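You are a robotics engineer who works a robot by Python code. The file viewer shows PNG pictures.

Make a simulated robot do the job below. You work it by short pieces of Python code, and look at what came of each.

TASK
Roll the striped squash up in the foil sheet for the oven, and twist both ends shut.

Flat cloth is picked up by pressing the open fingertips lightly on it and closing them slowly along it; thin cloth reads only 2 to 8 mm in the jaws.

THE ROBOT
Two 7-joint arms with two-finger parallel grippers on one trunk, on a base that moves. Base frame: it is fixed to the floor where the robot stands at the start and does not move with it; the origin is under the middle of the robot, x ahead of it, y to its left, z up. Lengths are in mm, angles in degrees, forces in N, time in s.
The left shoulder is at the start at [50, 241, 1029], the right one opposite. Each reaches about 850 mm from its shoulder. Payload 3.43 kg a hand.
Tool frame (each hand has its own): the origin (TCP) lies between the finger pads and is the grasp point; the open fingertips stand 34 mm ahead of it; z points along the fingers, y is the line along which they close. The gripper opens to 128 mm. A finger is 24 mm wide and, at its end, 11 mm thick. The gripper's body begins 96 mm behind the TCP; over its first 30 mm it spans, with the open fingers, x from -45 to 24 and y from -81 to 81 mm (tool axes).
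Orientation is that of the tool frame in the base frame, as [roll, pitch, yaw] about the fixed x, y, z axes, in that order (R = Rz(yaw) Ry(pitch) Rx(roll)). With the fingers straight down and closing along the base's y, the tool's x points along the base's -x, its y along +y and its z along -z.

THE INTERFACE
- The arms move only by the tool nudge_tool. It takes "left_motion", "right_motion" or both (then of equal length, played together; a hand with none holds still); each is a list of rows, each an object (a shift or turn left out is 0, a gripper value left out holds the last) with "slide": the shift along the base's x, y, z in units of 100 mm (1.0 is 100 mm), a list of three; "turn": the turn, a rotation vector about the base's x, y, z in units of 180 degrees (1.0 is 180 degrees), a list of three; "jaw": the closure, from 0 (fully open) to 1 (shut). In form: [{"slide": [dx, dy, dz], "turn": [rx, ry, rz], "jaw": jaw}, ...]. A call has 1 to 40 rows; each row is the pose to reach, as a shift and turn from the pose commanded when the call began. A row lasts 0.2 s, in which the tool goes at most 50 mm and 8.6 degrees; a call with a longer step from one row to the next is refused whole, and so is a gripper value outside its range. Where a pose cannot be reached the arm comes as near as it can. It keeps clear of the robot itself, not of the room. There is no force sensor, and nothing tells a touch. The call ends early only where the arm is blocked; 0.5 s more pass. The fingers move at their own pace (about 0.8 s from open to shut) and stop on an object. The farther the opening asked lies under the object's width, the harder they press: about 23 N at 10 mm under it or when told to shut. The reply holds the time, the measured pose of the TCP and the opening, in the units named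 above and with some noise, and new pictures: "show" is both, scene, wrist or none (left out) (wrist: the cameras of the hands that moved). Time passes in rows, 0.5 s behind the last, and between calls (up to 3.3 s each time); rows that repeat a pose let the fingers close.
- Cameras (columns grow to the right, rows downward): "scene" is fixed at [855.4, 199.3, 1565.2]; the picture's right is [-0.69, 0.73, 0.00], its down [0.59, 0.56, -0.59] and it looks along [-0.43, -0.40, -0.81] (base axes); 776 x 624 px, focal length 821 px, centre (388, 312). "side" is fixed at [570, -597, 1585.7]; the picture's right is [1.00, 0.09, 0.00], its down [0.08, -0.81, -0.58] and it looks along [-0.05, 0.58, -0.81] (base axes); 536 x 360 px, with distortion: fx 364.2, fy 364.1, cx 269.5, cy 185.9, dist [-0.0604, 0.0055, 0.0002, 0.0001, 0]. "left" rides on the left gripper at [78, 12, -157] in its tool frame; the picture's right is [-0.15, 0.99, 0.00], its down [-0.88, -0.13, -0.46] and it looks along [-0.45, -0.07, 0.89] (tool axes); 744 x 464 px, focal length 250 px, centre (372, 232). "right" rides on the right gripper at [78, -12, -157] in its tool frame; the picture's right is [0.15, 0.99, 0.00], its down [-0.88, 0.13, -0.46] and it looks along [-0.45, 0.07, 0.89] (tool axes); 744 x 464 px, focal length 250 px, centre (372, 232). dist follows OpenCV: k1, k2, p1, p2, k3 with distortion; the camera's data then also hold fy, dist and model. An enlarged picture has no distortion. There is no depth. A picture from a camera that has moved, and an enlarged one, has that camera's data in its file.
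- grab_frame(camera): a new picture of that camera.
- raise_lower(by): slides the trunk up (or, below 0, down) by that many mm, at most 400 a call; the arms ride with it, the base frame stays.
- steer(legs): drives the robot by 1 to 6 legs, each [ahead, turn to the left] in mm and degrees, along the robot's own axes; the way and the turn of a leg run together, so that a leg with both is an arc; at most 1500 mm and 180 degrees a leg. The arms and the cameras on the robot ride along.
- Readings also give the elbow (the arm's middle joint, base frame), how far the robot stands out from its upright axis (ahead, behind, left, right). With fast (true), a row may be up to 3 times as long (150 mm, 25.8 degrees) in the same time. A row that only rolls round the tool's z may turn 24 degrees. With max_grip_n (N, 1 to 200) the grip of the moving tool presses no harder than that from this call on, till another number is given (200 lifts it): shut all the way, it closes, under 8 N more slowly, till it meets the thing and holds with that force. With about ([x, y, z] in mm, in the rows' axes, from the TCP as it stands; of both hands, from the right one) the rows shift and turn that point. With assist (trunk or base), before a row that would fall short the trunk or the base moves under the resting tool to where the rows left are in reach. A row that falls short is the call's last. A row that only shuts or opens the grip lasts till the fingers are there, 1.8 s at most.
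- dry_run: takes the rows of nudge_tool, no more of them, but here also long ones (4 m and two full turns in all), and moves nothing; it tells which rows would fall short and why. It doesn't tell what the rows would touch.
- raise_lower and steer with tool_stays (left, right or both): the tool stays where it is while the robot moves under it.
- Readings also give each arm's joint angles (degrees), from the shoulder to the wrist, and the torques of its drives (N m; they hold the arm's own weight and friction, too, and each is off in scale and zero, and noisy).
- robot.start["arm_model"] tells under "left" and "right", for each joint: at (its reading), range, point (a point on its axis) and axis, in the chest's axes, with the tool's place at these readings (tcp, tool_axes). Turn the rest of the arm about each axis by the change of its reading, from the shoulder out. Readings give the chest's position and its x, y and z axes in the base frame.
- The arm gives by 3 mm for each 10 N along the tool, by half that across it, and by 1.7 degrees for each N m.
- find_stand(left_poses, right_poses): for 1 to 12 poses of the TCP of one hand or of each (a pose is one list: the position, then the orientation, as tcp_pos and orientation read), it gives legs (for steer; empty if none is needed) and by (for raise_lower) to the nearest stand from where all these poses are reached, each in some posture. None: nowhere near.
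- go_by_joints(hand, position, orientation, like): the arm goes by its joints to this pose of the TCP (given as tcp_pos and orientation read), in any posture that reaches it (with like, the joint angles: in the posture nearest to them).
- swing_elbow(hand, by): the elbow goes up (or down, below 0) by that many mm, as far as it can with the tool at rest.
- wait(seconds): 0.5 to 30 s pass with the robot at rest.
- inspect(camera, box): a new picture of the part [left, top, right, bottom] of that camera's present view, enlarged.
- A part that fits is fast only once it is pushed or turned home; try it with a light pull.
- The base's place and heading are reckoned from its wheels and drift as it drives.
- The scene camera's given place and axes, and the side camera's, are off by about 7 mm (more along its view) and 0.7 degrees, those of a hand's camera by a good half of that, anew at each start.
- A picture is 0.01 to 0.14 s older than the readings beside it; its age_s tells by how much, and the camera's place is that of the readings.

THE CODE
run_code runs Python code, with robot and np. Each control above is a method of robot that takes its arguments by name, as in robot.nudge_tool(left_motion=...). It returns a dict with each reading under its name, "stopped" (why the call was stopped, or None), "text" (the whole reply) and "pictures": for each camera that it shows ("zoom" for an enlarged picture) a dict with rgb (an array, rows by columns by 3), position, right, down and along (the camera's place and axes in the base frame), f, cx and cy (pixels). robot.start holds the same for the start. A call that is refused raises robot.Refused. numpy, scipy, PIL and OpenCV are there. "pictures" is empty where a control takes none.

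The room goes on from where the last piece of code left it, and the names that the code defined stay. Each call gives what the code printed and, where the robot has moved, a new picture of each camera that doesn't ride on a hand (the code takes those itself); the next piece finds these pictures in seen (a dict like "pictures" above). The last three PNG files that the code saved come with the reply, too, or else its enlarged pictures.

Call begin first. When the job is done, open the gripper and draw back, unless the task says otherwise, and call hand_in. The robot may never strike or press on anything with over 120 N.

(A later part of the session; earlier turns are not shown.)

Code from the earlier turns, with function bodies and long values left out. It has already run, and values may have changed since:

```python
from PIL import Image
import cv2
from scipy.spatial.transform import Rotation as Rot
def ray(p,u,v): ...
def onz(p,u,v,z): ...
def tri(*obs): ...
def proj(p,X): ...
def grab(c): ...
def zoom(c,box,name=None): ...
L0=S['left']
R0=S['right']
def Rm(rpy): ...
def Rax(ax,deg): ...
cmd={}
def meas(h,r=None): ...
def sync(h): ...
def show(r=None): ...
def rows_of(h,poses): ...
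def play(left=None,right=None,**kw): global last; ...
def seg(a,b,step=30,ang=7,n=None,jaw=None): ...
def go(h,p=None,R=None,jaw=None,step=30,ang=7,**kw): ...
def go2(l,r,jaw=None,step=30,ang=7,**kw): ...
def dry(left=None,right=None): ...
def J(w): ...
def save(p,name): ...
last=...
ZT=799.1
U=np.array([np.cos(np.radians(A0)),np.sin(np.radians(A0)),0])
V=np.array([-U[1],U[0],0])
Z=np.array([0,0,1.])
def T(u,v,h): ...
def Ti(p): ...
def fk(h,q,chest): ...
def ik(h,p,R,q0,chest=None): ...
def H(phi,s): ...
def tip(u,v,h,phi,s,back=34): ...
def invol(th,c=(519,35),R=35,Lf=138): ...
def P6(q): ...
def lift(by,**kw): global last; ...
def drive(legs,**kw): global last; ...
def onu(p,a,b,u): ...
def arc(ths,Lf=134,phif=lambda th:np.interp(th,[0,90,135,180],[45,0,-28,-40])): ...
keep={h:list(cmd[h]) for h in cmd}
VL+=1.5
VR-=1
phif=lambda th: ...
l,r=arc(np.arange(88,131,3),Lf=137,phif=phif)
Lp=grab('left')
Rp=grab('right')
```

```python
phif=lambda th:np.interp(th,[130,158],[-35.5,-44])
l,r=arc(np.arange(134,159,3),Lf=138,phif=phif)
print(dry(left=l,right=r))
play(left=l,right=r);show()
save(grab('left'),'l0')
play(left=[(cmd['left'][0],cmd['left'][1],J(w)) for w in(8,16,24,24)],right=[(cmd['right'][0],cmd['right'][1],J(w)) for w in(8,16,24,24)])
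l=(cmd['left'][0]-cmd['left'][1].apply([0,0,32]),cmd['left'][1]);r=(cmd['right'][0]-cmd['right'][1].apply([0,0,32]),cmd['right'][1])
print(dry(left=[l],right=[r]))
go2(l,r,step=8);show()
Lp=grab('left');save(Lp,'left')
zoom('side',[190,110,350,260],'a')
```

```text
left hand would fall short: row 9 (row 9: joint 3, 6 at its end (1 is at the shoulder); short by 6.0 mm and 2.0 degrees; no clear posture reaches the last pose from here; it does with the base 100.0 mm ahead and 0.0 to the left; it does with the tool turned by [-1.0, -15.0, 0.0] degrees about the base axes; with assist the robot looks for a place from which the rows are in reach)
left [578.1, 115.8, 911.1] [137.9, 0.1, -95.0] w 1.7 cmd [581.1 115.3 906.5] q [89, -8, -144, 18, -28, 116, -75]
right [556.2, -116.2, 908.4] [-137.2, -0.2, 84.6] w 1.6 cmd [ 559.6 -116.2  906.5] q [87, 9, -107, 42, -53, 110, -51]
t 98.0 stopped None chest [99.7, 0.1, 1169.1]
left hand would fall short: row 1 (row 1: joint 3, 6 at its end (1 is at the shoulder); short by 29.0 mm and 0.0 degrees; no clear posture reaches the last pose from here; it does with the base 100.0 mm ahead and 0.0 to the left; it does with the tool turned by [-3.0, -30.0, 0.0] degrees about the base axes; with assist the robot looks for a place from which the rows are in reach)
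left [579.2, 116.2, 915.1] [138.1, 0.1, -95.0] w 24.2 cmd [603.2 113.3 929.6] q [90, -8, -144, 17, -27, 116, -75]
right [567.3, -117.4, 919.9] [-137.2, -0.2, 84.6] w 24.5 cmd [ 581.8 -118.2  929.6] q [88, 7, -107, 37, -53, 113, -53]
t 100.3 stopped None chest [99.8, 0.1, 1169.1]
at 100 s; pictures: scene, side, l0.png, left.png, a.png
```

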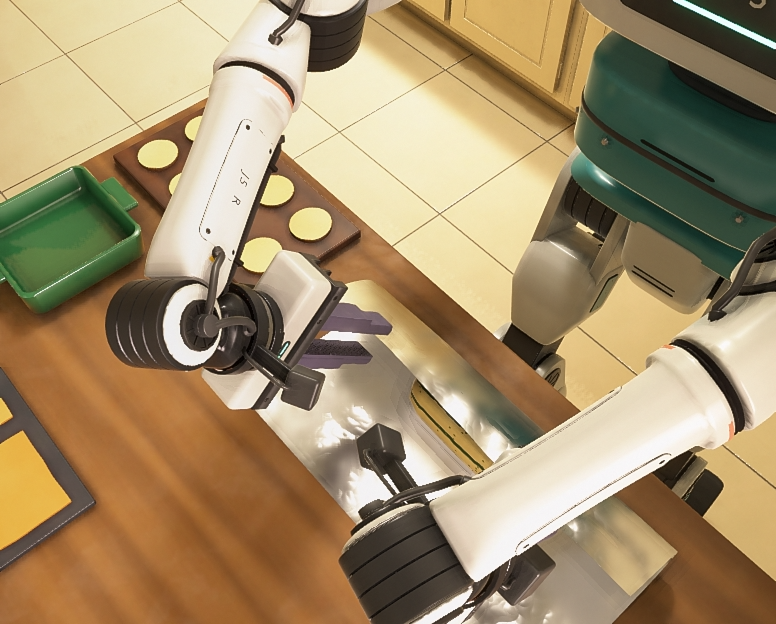

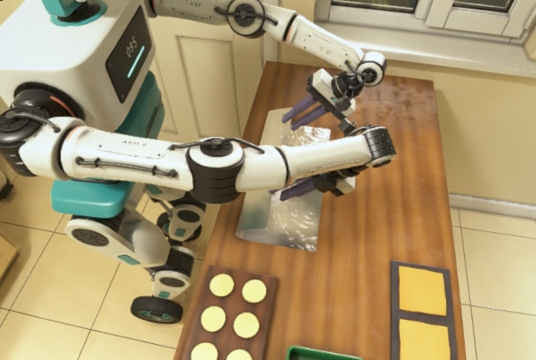

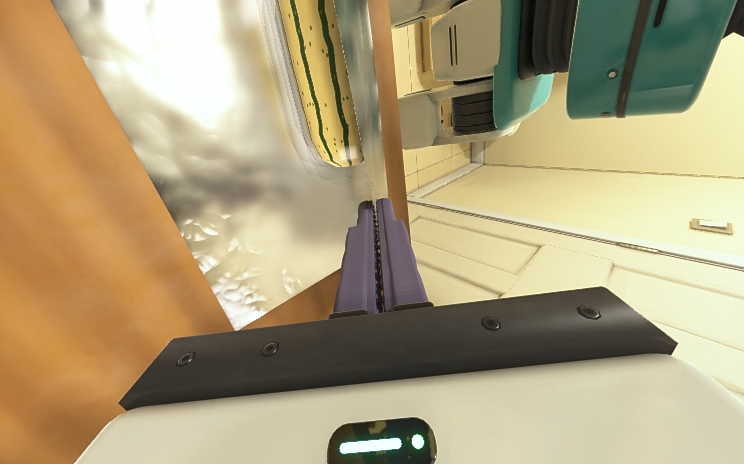

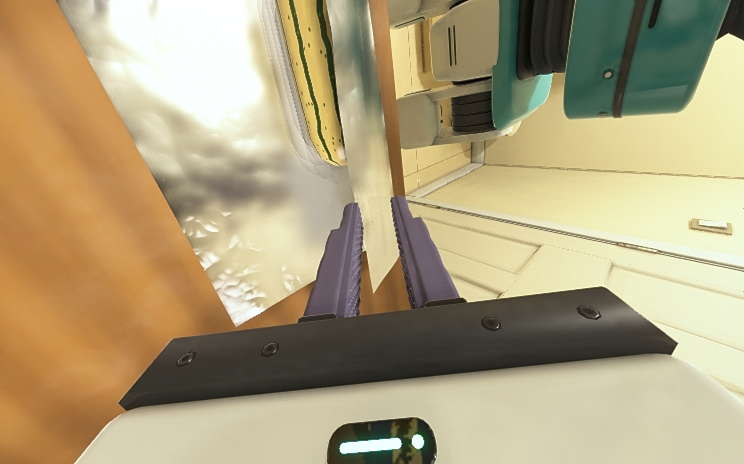

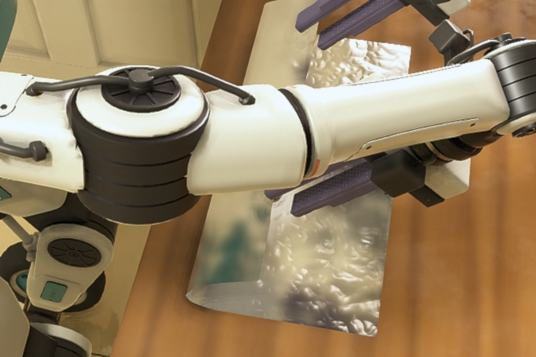

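```python
sync('left');sync('right')
def tipof(h):
    p,R=meas(h);return Ti(p+R.apply([0,0,34]))
print(tipof('left'),tipof('right'))
_play=play
def play(left=None,right=None,**kw):
    ok=_play(left=left,right=right,**kw)
    if ok:
        for h,v in(('left',left),('right',right)):
            if v:
                p,R=meas(h);e=np.linalg.norm(p-cmd[h][0]);a=np.degrees((R*cmd[h][1].inv()).magnitude())
                if e>6 or a>3:
                    print('OFF',h,round(e,1),round(a,1));ok=False
        if not ok:
            print([x for x in last['text'].split('\n') if not x.startswith(('left_','right_','chest','stands','trunk','robot'))])
    return ok
l=[tip(560,VL,88,-33,-1),tip(582,VL,92,-24,-1),tip(590,VL,125,-10,-1)];r=[tip(562,VR,90,-33,1),tip(582,VR,92,-24,1),tip(590,VR,125,-10,1)]
d=dry(left=l,right=r);print(d)
if 'every' in d:
    for a,b in zip(l,r): go2(a,b,step=8,ang=3)
    go2(tip(560,270,150,0,-1),tip(560,-150,150,0,1))
show()
Lp=grab('left');save(Lp,'left');Rp=grab('right');save(Rp,'right')
zoom('side',[190,110,350,260],'a')
```

```text
[543.3 169.1  90.7] [552.6 -64.4  95.9]
every row is in reach
left [582.3, 216.1, 982.7] [-179.7, 0.0, -95.8] w 24.2 cmd [582.5 217.1 983.1] q [122, 38, -125, 96, -66, 74, -48]
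right [540.3, -199.9, 982.6] [-179.8, 0.3, 84.7] w 24.5 cmd [ 543.8 -201.1  983.1] q [116, 44, -113, 106, -73, 81, -27]
t 106.0 stopped None chest [100.2, 1.1, 1163.6]
at 106 s; pictures: scene, side, left.png, right.png, a.png
```

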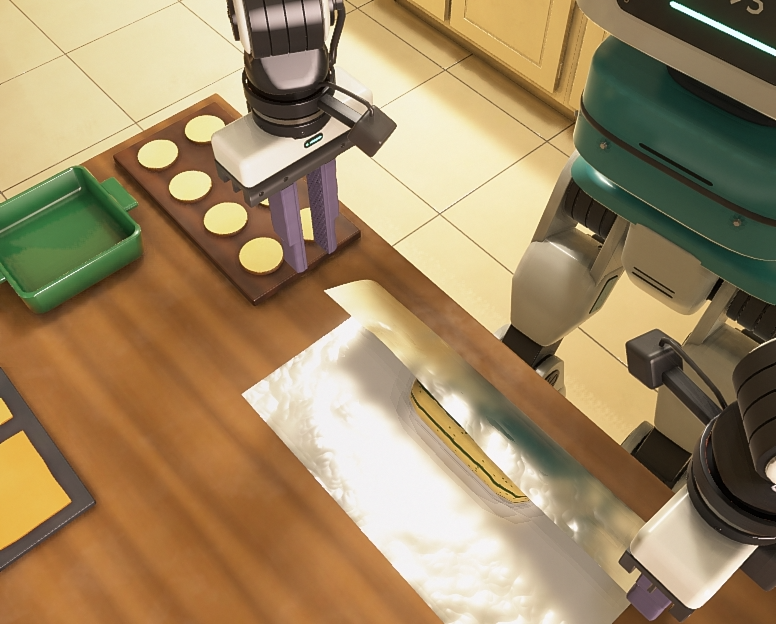

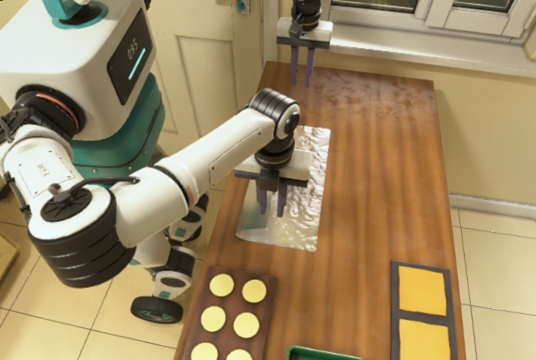

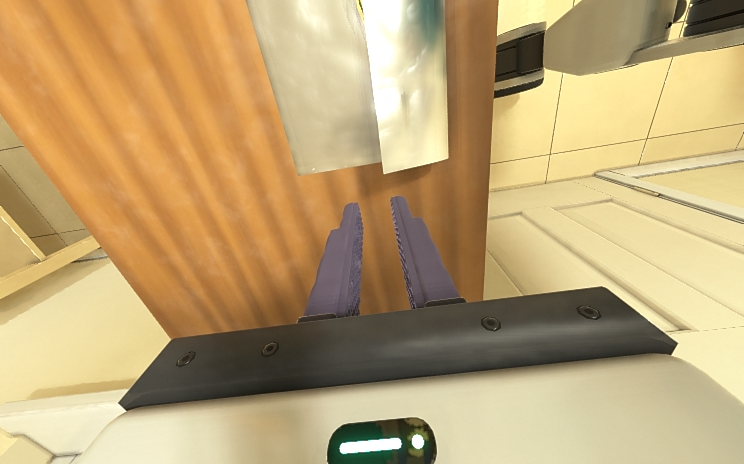

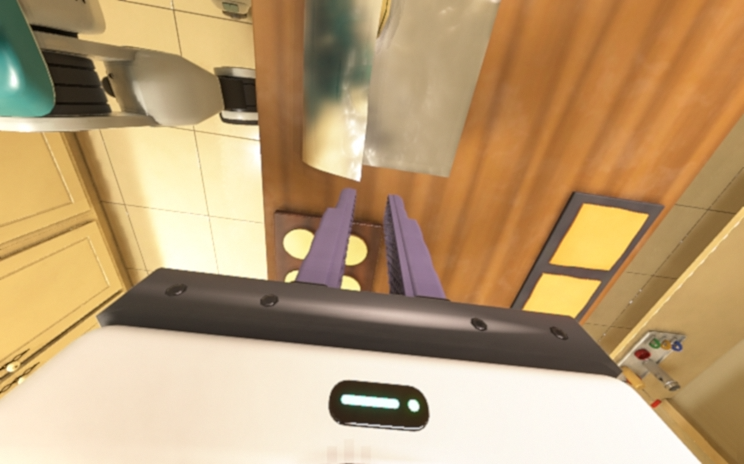

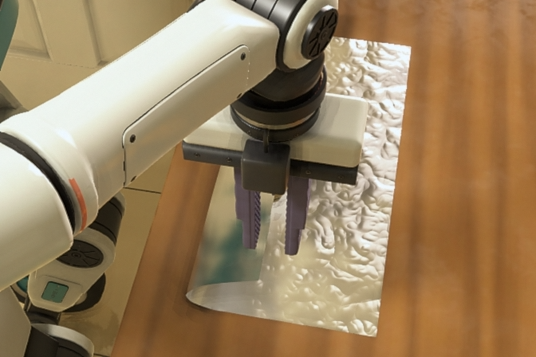

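```python
sc=seen['scene']
X,e=tri((sc,324,290),(Rp,360,181));print('right corner',Ti(X),e)
def onv(p,a,b,v):
    o,d=ray(p,a,b);return Ti(o+d*(v-o@V)/(d@V))
print('right end profile (scene)',[onv(sc,a,b,-156) for a,b in[(324,290),(345,283),(365,280),(380,283),(350,316),(243,395)]])
def HX(dirv,up):
    z=np.array(dirv,float);z/=np.linalg.norm(z);x=np.array(up,float);x=x-(x@z)*z;x/=np.linalg.norm(x)
    return Rot.from_matrix(np.array([x,np.cross(z,x),z]).T)
for name,R in[('camup',HX(-V-0.35*Z,Z)),('camdown',HX(-V-0.9*Z,-Z)),('camback',HX(-V-0.35*Z,-U))]:
    print(name,dry(left=[(T(520,340,150),R)]))
    print(ik('left',T(520,340,150),R,np.array(last['left_joint angles'])))
```

```text
right corner [ 545.6 -141.1  105.1] [3.9, 3.9]
right end profile (scene) [array([ 539.9, -156. ,   87.2]), array([ 512.2, -156. ,   75.5]), array([ 484.7, -156. ,   57.5]), array([ 463.1, -156. ,   33.8]), array([ 508.4, -156. ,   11.6]), array([ 657.4, -156. ,    4.5])]
camup every row is in reach
(array([  85.,   66., -110.,   72.,  -12.,   82., -112.]), 0.0, array([ 293.,  517., 1145.]))
camdown left hand would fall short: row 1 (row 1: joint 7 at its end (1 is at the shoulder); short by 33.0 mm and 67.0 degrees; another posture of the arm reaches the last pose; with assist the robot looks for a place from which the rows are in reach)
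(array([  79.,   27., -147.,    2., -164., -115., -119.]), 113.4, array([ 423.,  374., 1096.]))
camback every row is in reach
(array([  29.,   43.,   -4.,   72.,  -67.,  108., -172.]), 0.0, array([280., 451., 974.]))
at 106 s; pictures: scene, side
```

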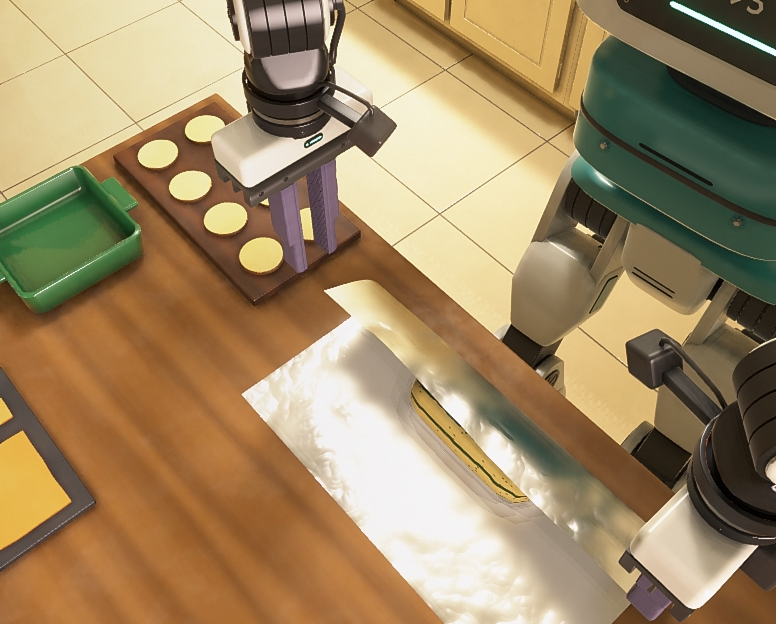

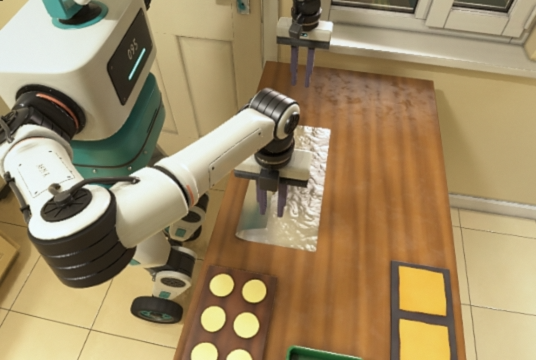

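```python
sd=seen['side']
print('sill',[tri((sd,302,40),(L0,620,208)),tri((sd,314,30),(L0,668,208))])
print('floor-wall',[onz(sd,a,b,0).round() for a,b in[(455,208),(535,213),(190,170)]],[onz(L0,a,b,0).round() for a,b in[(478,110),(490,10)]],onz(R0,518,200,0).round())
zoom('side',[230,0,400,110],'a')
save(L0,'b')
```

```text
sill [(array([571.8, 511.2, 881.6]), [6.1, 6.1]), (array([613.2, 653.7, 833.2]), [8.5, 8.5])]
floor-wall [array([1439.,  484.,    0.]), array([1867.,  491.,    0.]), array([ 14., 601.,   0.])] [array([445., 590.,   0.]), array([ 91., 620.,   0.])] [583. 631.   0.]
at 106 s; pictures: a.png, b.png
```

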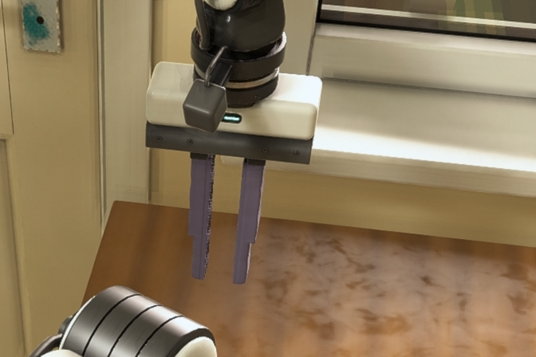

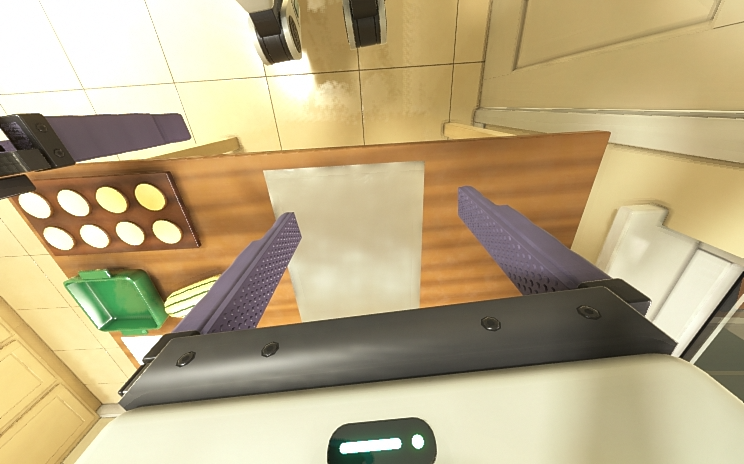

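```python
Robs=HX(V-0.27*Z,-U)
print(ik('right',T(590,-210,105),Robs,np.array(last['right_joint angles'])))
w1=(T(570,-210,190),cmd['right'][1]);w2=(T(590,-210,190),Robs);w3=(T(590,-210,105),Robs)
d=dry(right=[w1,w2,w3]);print(d)
if 'every' in d:
    go('right',*w1,jaw=1);go('right',*w2);go('right',*w3)
show()
Rp=grab('right');save(Rp,'right')
```

```text
(array([  99.,   57., -147.,   75., -160.,  -72.,  -43.]), 0.0, array([ 330., -493., 1174.]))
every row is in reach
left [582.8, 215.9, 982.8] [-179.8, 0.1, -95.8] w 24.2 cmd [582.5 217.1 983.1] q [122, 37, -125, 96, -66, 75, -48]
right [565.0, -264.0, 902.0] [105.3, 0.0, 174.4] w 0.2 cmd [ 568.1 -263.6  904.1] q [19, 35, 4, 75, -73, 98, -172]
t 112.3 stopped None chest [100.1, 0.4, 1163.7]
at 112 s; pictures: scene, side, right.png
```

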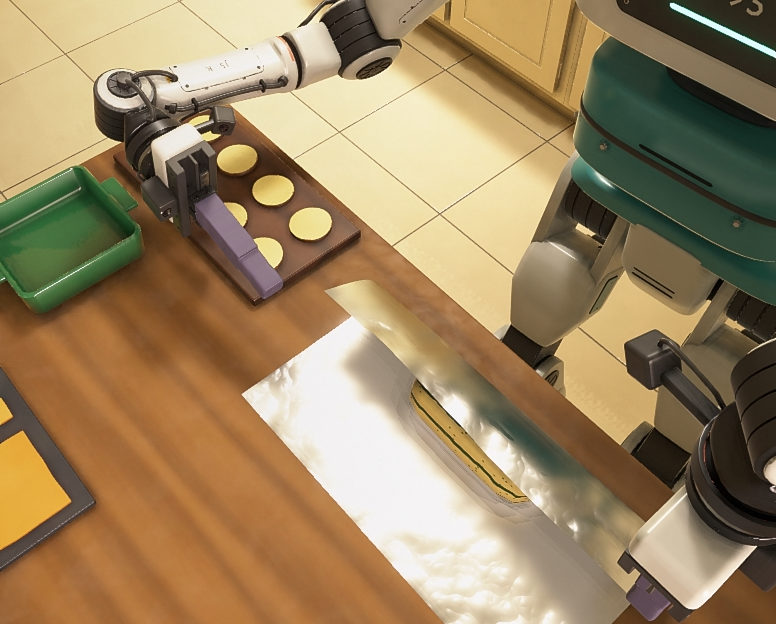

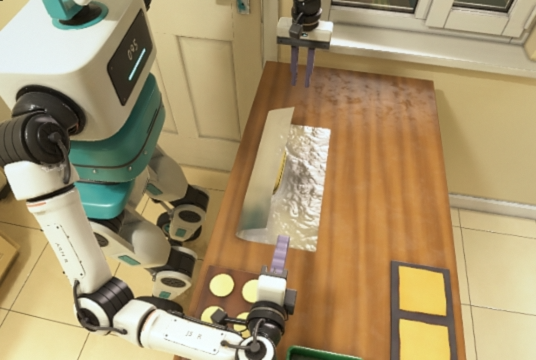

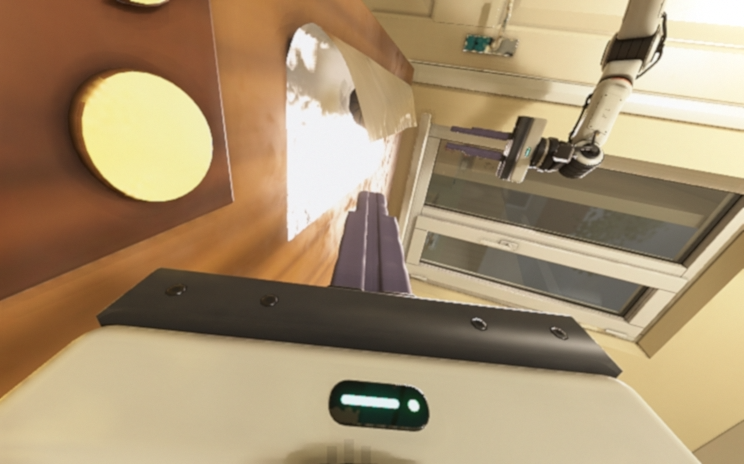

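```python
def projN(p,X):
    d=X-np.array(p['position']);a=d@p['along'];x=d@p['right']/a;y=d@p['down']/a
    if 'dist' in p:
        r2=x*x+y*y;k=1+p['dist'][0]*r2+p['dist'][1]*r2*r2;x=x*k;y=y*k
    return p['cx']+p['f']*x,p['cy']+p.get('fy',p['f'])*y
def rect(cam,plane,val,ar,br,name,s=3.2,grid=20):
    # plane 'v': a=u,b=h ; plane 'h': a=-v (picture right), b=u ; plane 'u': a=v,b=h
    a=np.arange(ar[0],ar[1],1/s);b=np.arange(br[1],br[0],-1/s);A,B=np.meshgrid(a,b)
    if plane=='v': X=A[...,None]*U+val*V+(ZT+B[...,None])*Z
    elif plane=='h': A=A[:,::-1];X=B[...,None]*U+A[...,None]*V+(ZT+val)*Z
    else: X=val*U+A[...,None]*V+(ZT+B[...,None])*Z
    p=grab(cam);x,y=projN(p,X);Hh,W=p['rgb'].shape[:2]
    box=[int(max(0,x.min())),int(max(0,y.min())),int(min(W,x.max())),int(min(Hh,y.max()))]
    try: p=zoom(cam,box)
    except Exception as e: print(e)
    x,y=projN(p,X);im=cv2.remap(p['rgb'],x.astype('f4'),y.astype('f4'),cv2.INTER_LINEAR).copy()
    for g in range(int(np.ceil(ar[0]/grid)*grid),int(ar[1]),grid):
        i=int(np.argmin(abs(A[0]-g)));cv2.putText(im,str(g),(i-12,im.shape[0]-3),0,.38,(255,0,0),1)
        for g2 in range(int(np.ceil(br[0]/grid)*grid),int(br[1]),grid):
            j=int(np.argmin(abs(b-g2)));cv2.circle(im,(i,j),1,(0,0,255),-1);cv2.putText(im,str(g2),(1,j+4),0,.38,(255,0,0),1)
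    Image.fromarray(im).save(name+'.png');return p
rect('right','v',-150,(430,700),(-20,140),'a')
rect('scene','h',70,(-190,290),(420,700),'b',s=1.8,grid=40)
zoom('side',[200,95,360,260],'c');
```

```text
at 112 s; pictures: a.png, b.png, c.png
```

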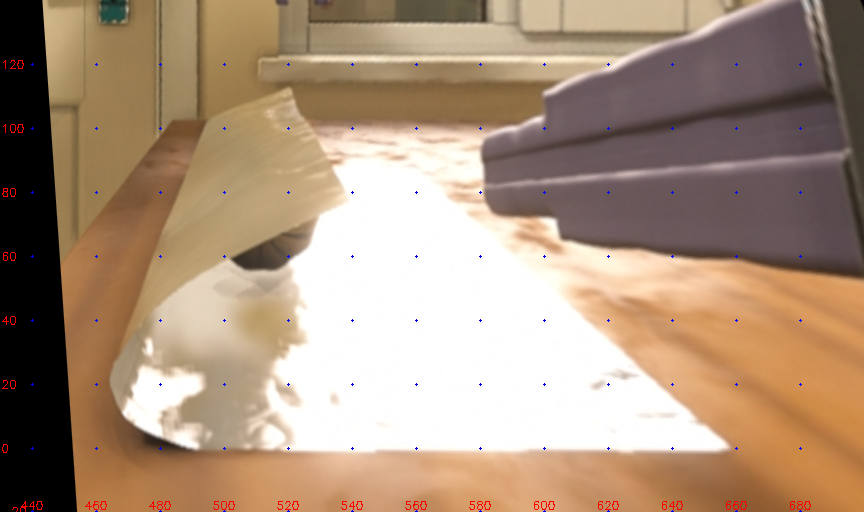

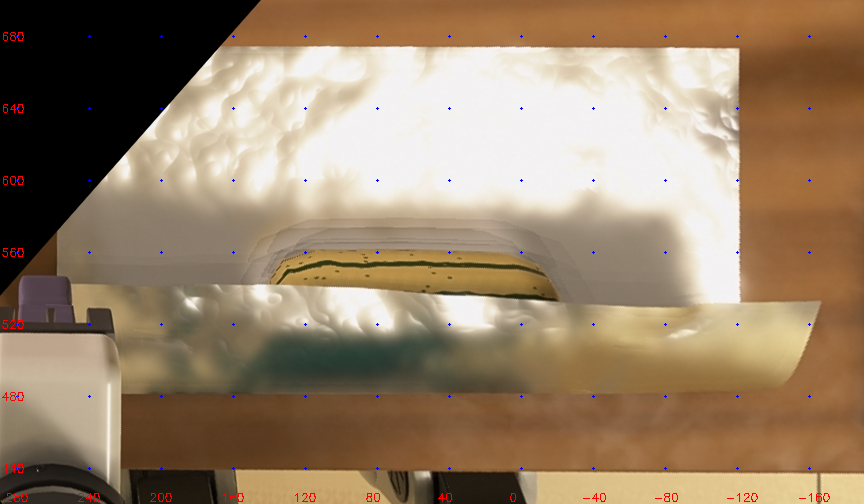

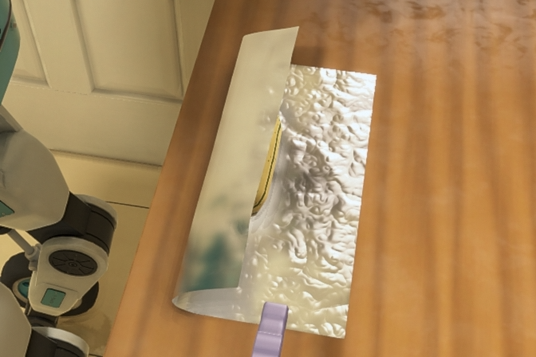

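```python
CU,CH=518.5,35.5
def rearf(ui,hh,v=52,w=128):
    # vertical hand; rear finger's inner face at u=ui, tip at height hh
    return tip(ui+w/2,v,hh,0,-1)
go('left',*rearf(450,130),jaw=0)
go('left',*rearf(450,14),step=15)
go('left',*rearf(480.5,14),step=5)
show()
rect('right','v',-150,(430,700),(-20,140),'a')
Rc=37.5
path=seg(cmd['left'],rearf(CU-Rc,CH),step=5)+[rearf(CU-Rc*np.cos(t),CH+Rc*np.sin(t)) for t in np.radians(np.arange(6,91,6))]
play(left=path);show()
rect('right','v',-150,(430,700),(-20,140),'b')
save(grab('left'),'left')
```

```text
left [546.3, 1.3, 848.2] [-179.8, 0.0, -95.5] w 127.8 cmd [547.    1.5 847.1] q [105, 3, -125, 87, -70, 58, -22]
right [567.7, -262.1, 901.8] [105.5, 0.1, 174.3] w 0.2 cmd [ 568.1 -263.6  904.1] q [20, 35, 4, 76, -72, 98, -172]
t 118.2 stopped None chest [100.0, 0.4, 1163.9]
left [585.1, -3.8, 907.4] [-179.8, 0.0, -95.5] w 127.8 cmd [584.8  -2.  906.1] q [108, 3, -120, 78, -64, 67, -31]
right [567.7, -262.0, 901.9] [105.5, 0.1, 174.3] w 0.2 cmd [ 568.1 -263.6  904.1] q [20, 35, 4, 76, -73, 98, -172]
t 122.7 stopped None chest [99.8, 1.6, 1164.3]
at 123 s; pictures: scene, side, a.png, b.png, left.png
```

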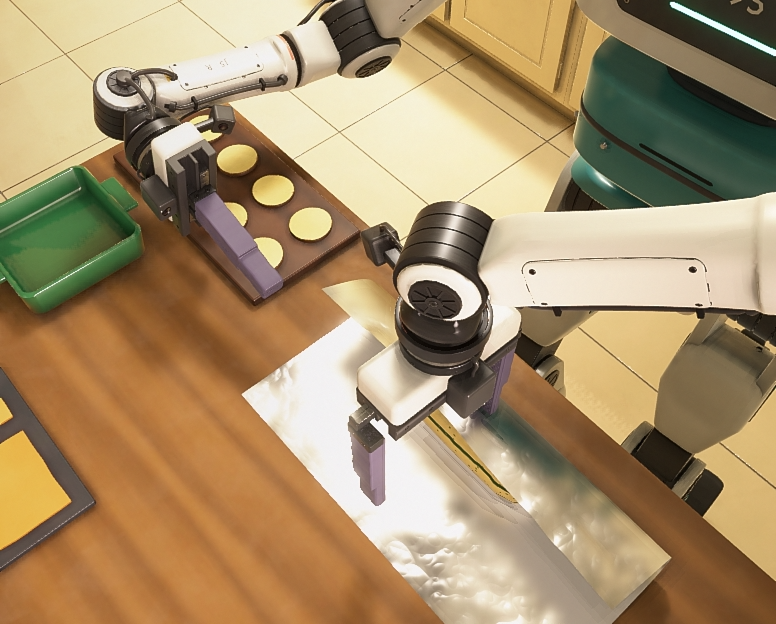

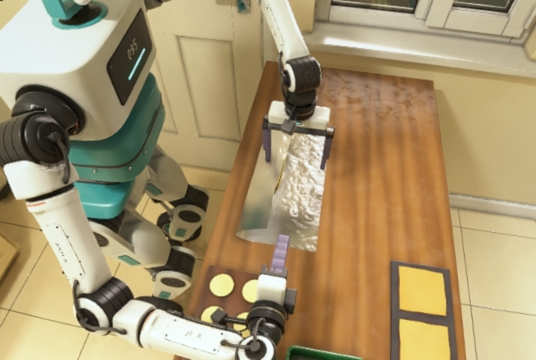

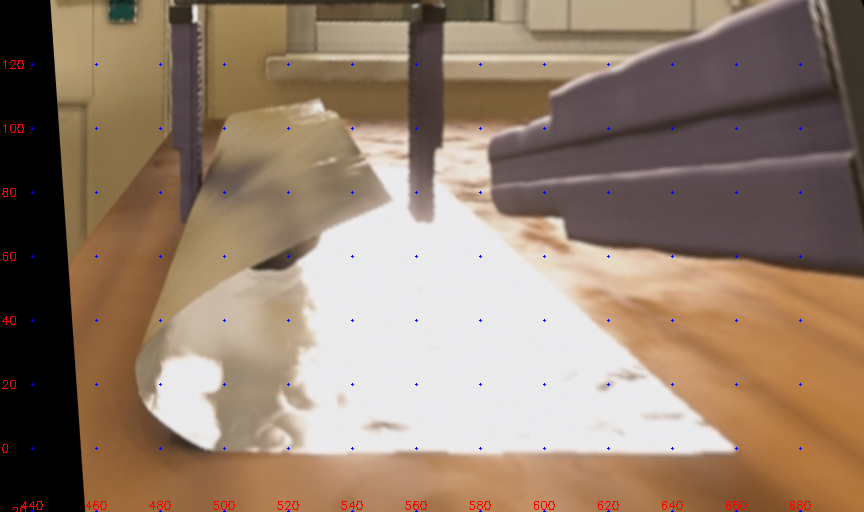

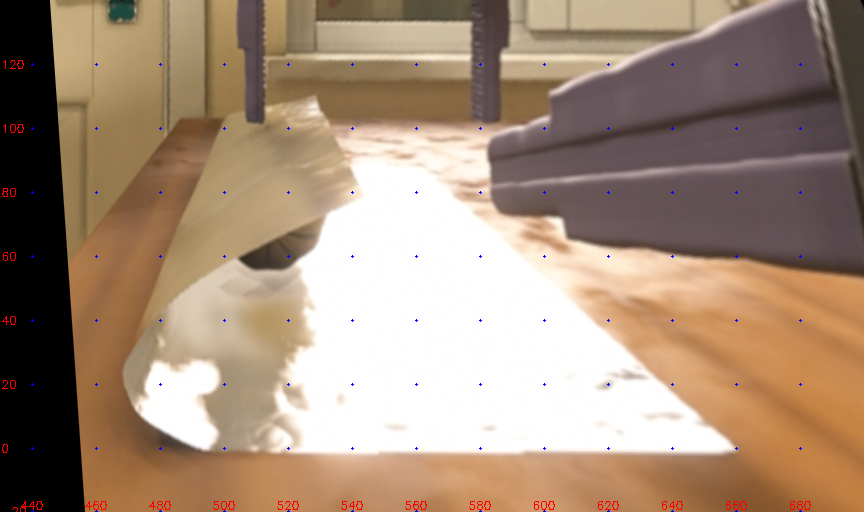

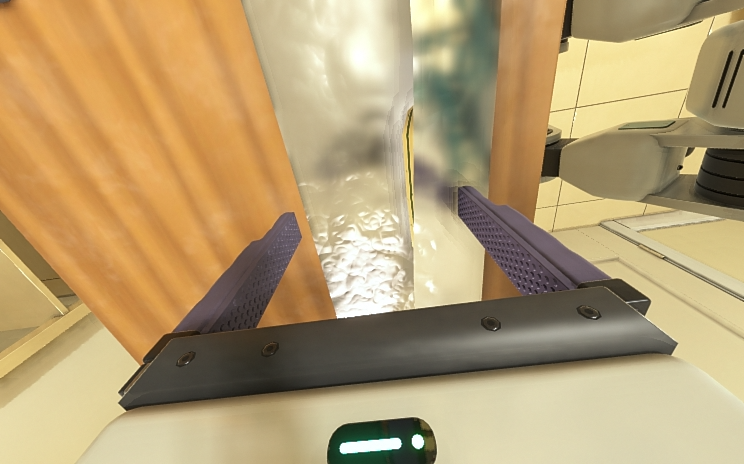

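```python
VC=52;LEAN=16
def G(h,cu,phi,e=8,ns=0,dv=50,lean=None,ch=None):
    s=1 if h=='left' else -1;lam=np.radians(LEAN if lean is None else lean)
    R=Rax(V,-phi)*HX(-Z*np.cos(lam)-s*V*np.sin(lam),-s*V)
    f=np.radians(phi);zf=U*np.sin(f)-Z*np.cos(f);nf=U*np.cos(f)+Z*np.sin(f)
    tp=T(cu,VC+s*dv,CH if ch is None else ch)+e*zf+ns*nf
    return (tp-R.apply([0,0,34]),R)
def low(q,w):
    pts=np.array([[x,y,34] for x in(-12,12) for y in(-w/2-11,w/2+11)])
    return round(float((q[0]+q[1].apply(pts))[:,2].min()-ZT),1)
print(low(G('left',CU,28),71),low(G('left',CU,28,ns=27),128))
go('left',*rearf(519,120),step=15)
a=G('left',CU,28,ns=27);a1=(a[0]-32*U+100*Z,a[1]);a2=(a[0]-32*U+1*Z,a[1])
print(dry(left=[a1,a2,a]))
go('left',*a1)
go('right',*w2);go('right',T(560,-150,200),H(0,1))
b1=G('right',CU,28,e=-75,ns=-7.5)
print(dry(right=[b1,G('right',CU,28)]))
go('right',*b1,jaw=J(90))
go('left',*a2,step=12);go('left',a[0]+0.5*Z,a[1],step=4)
show()
save(grab('left'),'left');save(grab('right'),'right')
```

```text
3.7 3.0
every row is in reach
every row is in reach
left [538.9, 61.8, 870.3] [-150.8, -13.7, -103.2] w 127.8 cmd [538.8  61.9 869.6] q [106, 31, -128, 124, -132, 44, 14]
right [456.2, -47.1, 927.0] [151.5, -13.7, 92.2] w 90.2 cmd [458.7 -50.  926.2] q [70, 33, -82, 141, -134, 94, 12]
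t 136.1 stopped None chest [99.5, 0.5, 1165.4]
at 136 s; pictures: scene, side, left.png, right.png
```

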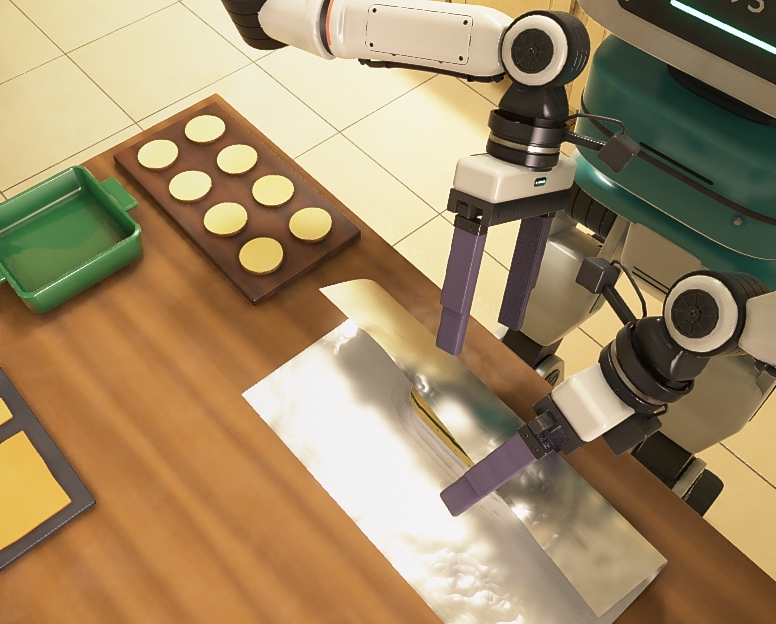

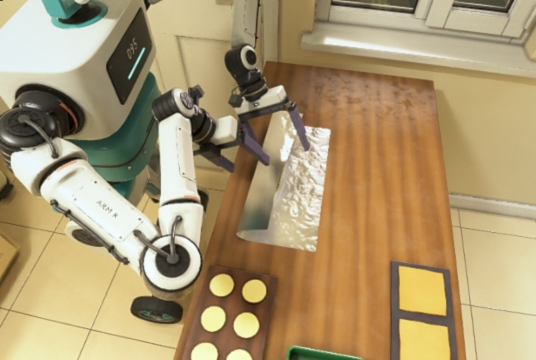

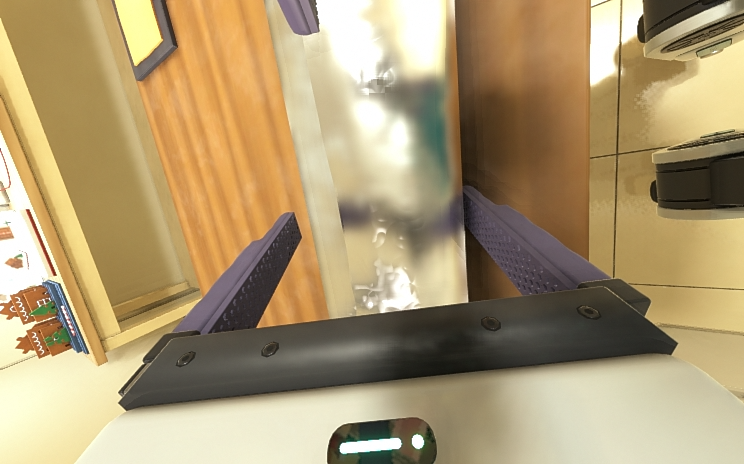

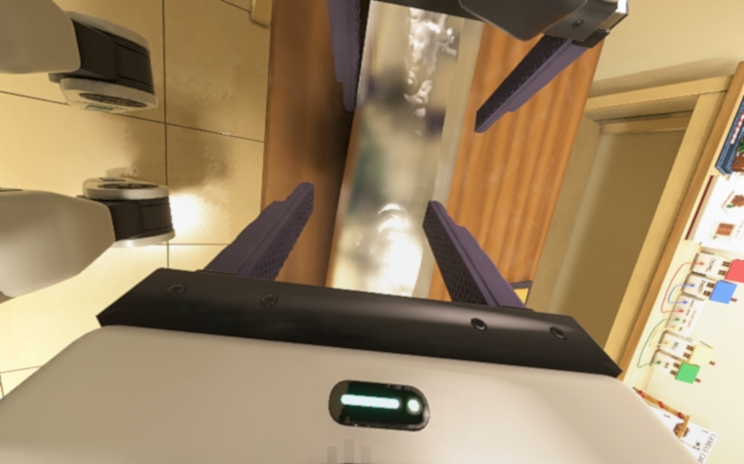

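```python
Rp=grab('right');Lp=grab('left');sc=seen['scene'];sd=seen['side']
def tri2(*obs):
    A=np.zeros((2,2));b=np.zeros(2)
    for p,x,y in obs:
        o,d=ray(p,x,y);o=np.array([o@U,o[2]-ZT]);d=np.array([d@U,d[2]]);d/=np.linalg.norm(d);M=np.eye(2)-np.outer(d,d);A+=M;b+=M@o
    return np.linalg.solve(A,b).round(1)
print(tri2((sc,425,404),(Rp,433,185)),tri2((sc,498,492),(Lp,338,200)))
print('rear',tri2((sc,520,414),(Lp,463,150)))
zoom('right',[300,0,520,300],'a');zoom('scene',[300,260,680,624],'b');
```

```text
[551.1  81.7] [558.2  68.9]
rear [471.   41.3]
at 136 s; pictures: a.png, b.png
```

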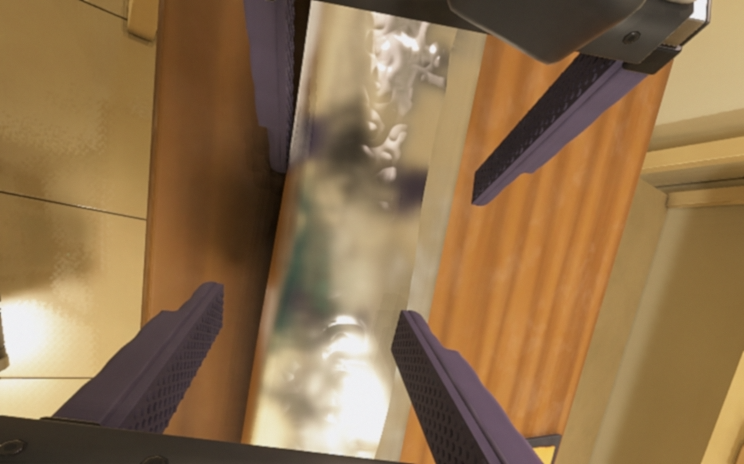

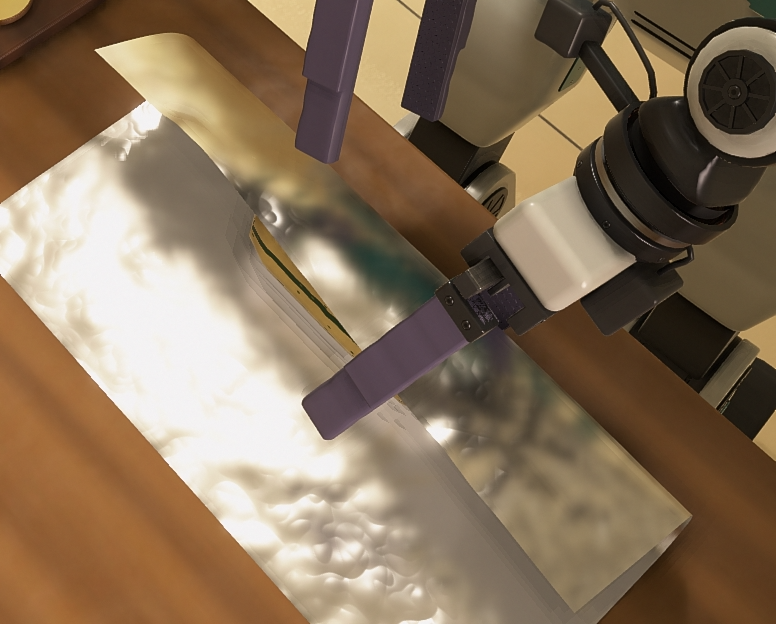

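```python
go('right',*G('right',CU,28,e=-45,ns=-6),jaw=J(88),step=10)
go('right',*G('right',CU,28,e=-1,ns=-6),step=4)
save(grab('right'),'r0')
path=[G('right',CU,28,e=e,ns=ns)+(J(w),) for e,ns,w in[(0,-4,84),(2,-2,80),(4,0,76),(6,0,76),(8,0,76),(8,0,76)]]
play(right=path);show()
save(grab('right'),'right');zoom('scene',[300,260,680,624],'b');
```

```text
left [538.8, 61.9, 870.1] [-150.7, -13.7, -103.1] w 127.8 cmd [538.8  61.9 869.6] q [106, 31, -128, 124, -132, 44, 14]
right [502.2, -54.1, 856.5] [151.2, -13.9, 92.5] w 76.3 cmd [504.1 -54.2 856.4] q [63, 37, -88, 130, -144, 80, 5]
t 141.7 stopped None chest [99.5, 0.5, 1165.4]
at 142 s; pictures: scene, side, r0.png, right.png, b.png
```

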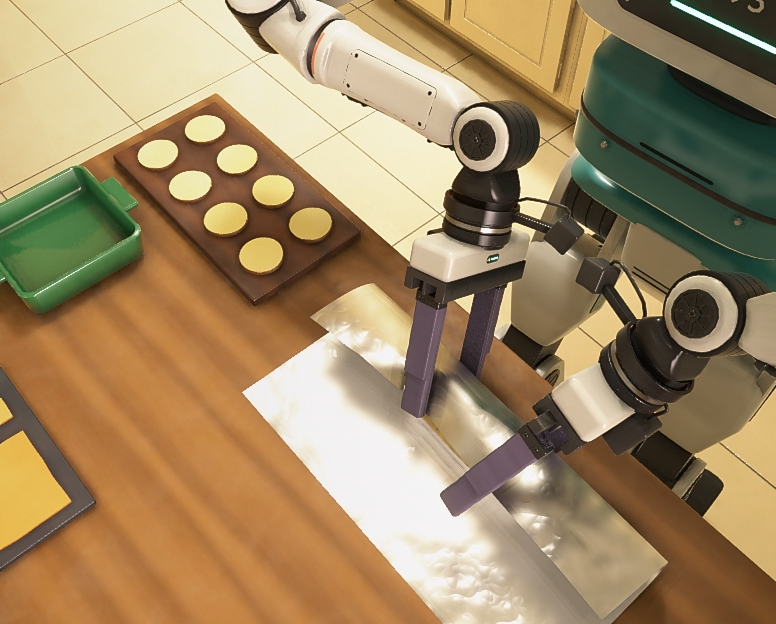

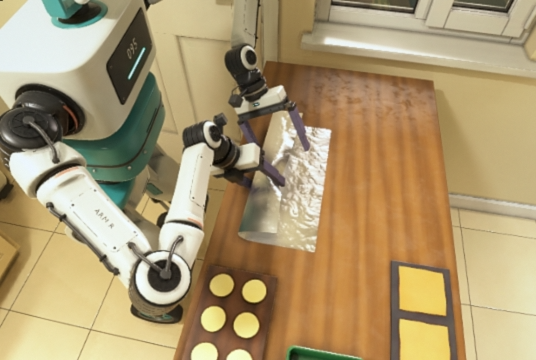

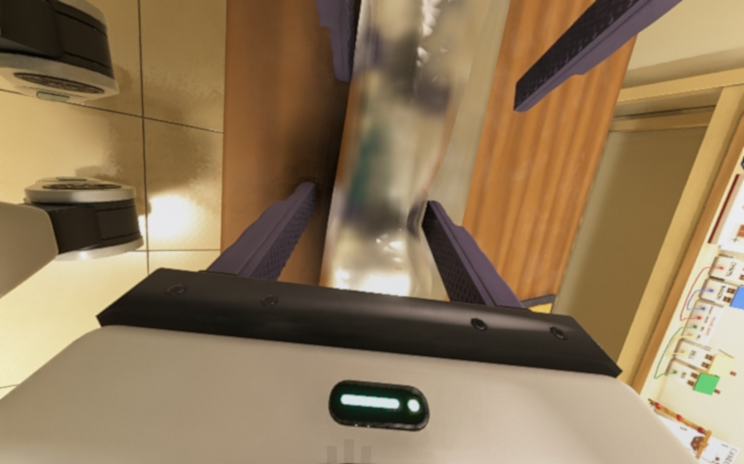

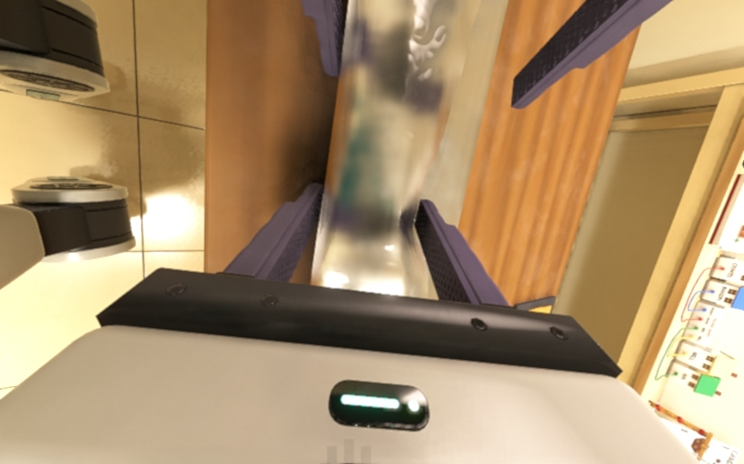

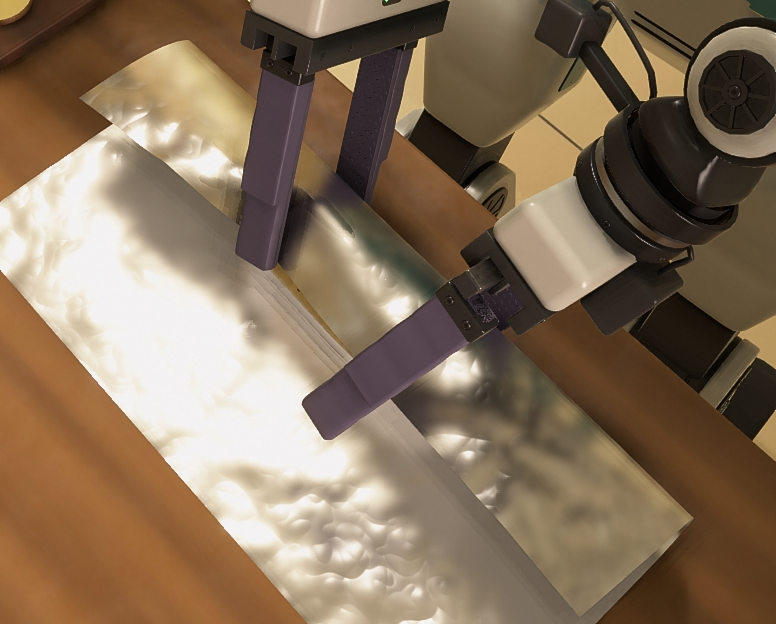

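```python
def jaws(h,ws,**kw): return play(**{h:[(cmd[h][0],cmd[h][1],J(w)) for w in ws]},**kw)
jaws('right',[70,64,58,58,58],max_grip_n=18);show()
go('left',*G('left',CU,28,e=0,ns=23),step=4)
go('left',*G('left',CU,28,e=-45,ns=18),step=6)
go('left',*G('left',CU,28,e=-45,ns=-4),jaw=J(86),step=5)
go('left',*G('left',CU,28,e=0,ns=-4),step=4)
play(left=[G('left',CU,28,e=e,ns=ns)+(J(w),) for e,ns,w in[(0,-3,83),(2,-2,80),(4,0,76),(6,0,76),(8,0,76),(8,0,76)]])
jaws('left',[70,64,58,58,58],max_grip_n=18);show()
save(grab('left'),'left');save(grab('right'),'right');zoom('scene',[300,260,680,624],'b');
```

```text
left [538.8, 61.9, 870.1] [-150.7, -13.7, -103.1] w 127.8 cmd [538.8  61.9 869.6] q [106, 31, -128, 124, -132, 44, 14]
right [502.2, -54.2, 856.5] [151.2, -13.9, 92.5] w 66.7 cmd [504.1 -54.2 856.4] q [63, 37, -88, 130, -144, 80, 5]
t 143.0 stopped None chest [99.5, 0.4, 1165.4]
left [514.8, 63.2, 857.4] [-150.7, -13.6, -103.0] w 66.4 cmd [515.   64.1 856.4] q [101, 34, -125, 128, -137, 50, 16]
right [502.0, -54.3, 856.6] [151.2, -13.9, 92.6] w 66.3 cmd [504.1 -54.2 856.4] q [65, 37, -88, 130, -144, 80, 6]
t 158.2 stopped None chest [99.4, 1.1, 1161.9]
at 159 s; pictures: scene, side, left.png, right.png, b.png
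```

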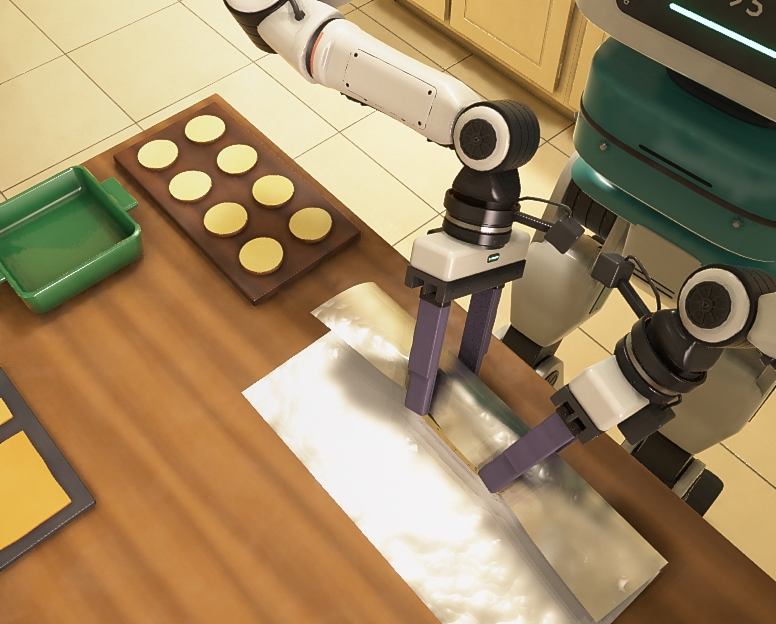

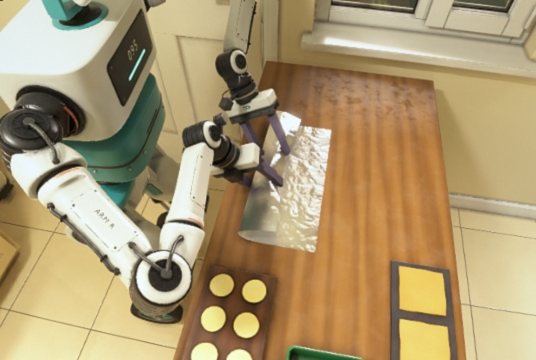

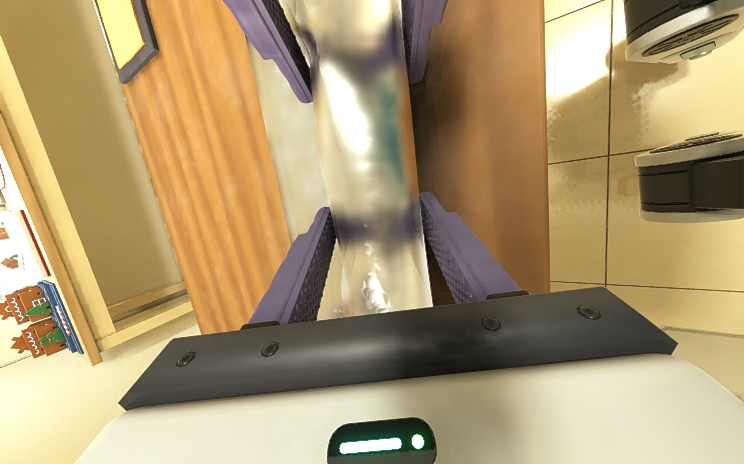

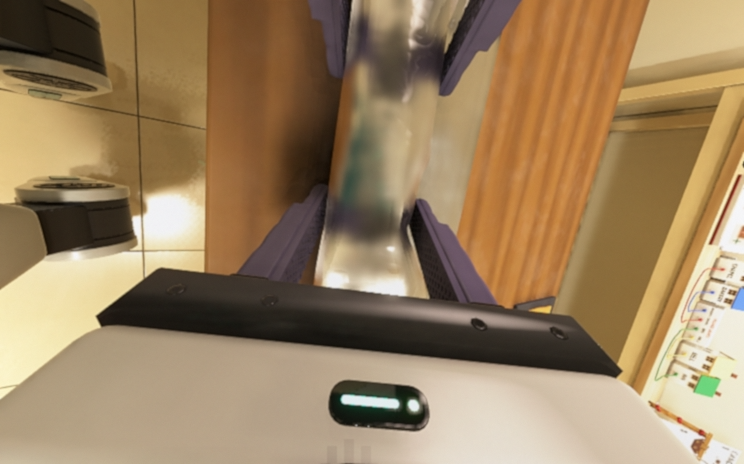

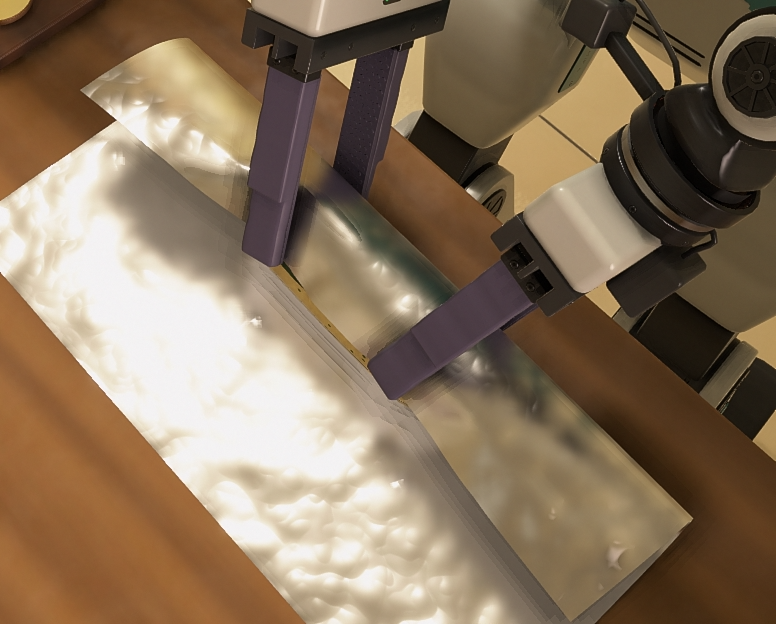

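```python
RR=34.0
def rollpath(h,cu0,p0,p1,n=None,**kw):
    n=n or int(np.ceil(abs(p1-p0)/2.5))
    return [G(h,cu0+RR*np.radians(p0-p),p,**kw) for p in np.linspace(p0,p1,n+1)[1:]]
l=rollpath('left',CU,28,-28);r=rollpath('right',CU,28,-28)
d=dry(left=l,right=r);print(d)
if 'every' in d:
    play(left=l,right=r);CU+=RR*np.radians(56)
show();print(CU,last['left_joint torques'],last['right_joint torques'])
save(grab('left'),'left');save(grab('right'),'right');zoom('side',[200,95,360,260],'c');
```

```text
every row is in reach
left [570.5, 56.5, 856.9] [151.4, -13.8, -88.1] w 66.3 cmd [571.2  58.9 856.4] q [89, 12, -112, 56, -49, 85, -55]
right [557.8, -58.5, 854.3] [-150.3, -14.1, 77.3] w 66.3 cmd [560.2 -59.4 856.4] q [70, 20, -75, 66, -78, 95, -36]
t 165.4 stopped None chest [99.8, 1.0, 1161.6]
551.7310689579721 [17.03, -2.49, 3.6, -0.97, 1.37, 0.91, 0.04] [15.49, -0.63, 5.21, 2.1, 0.68, -0.25, -0.04]
at 165 s; pictures: scene, side, left.png, right.png, c.png
```

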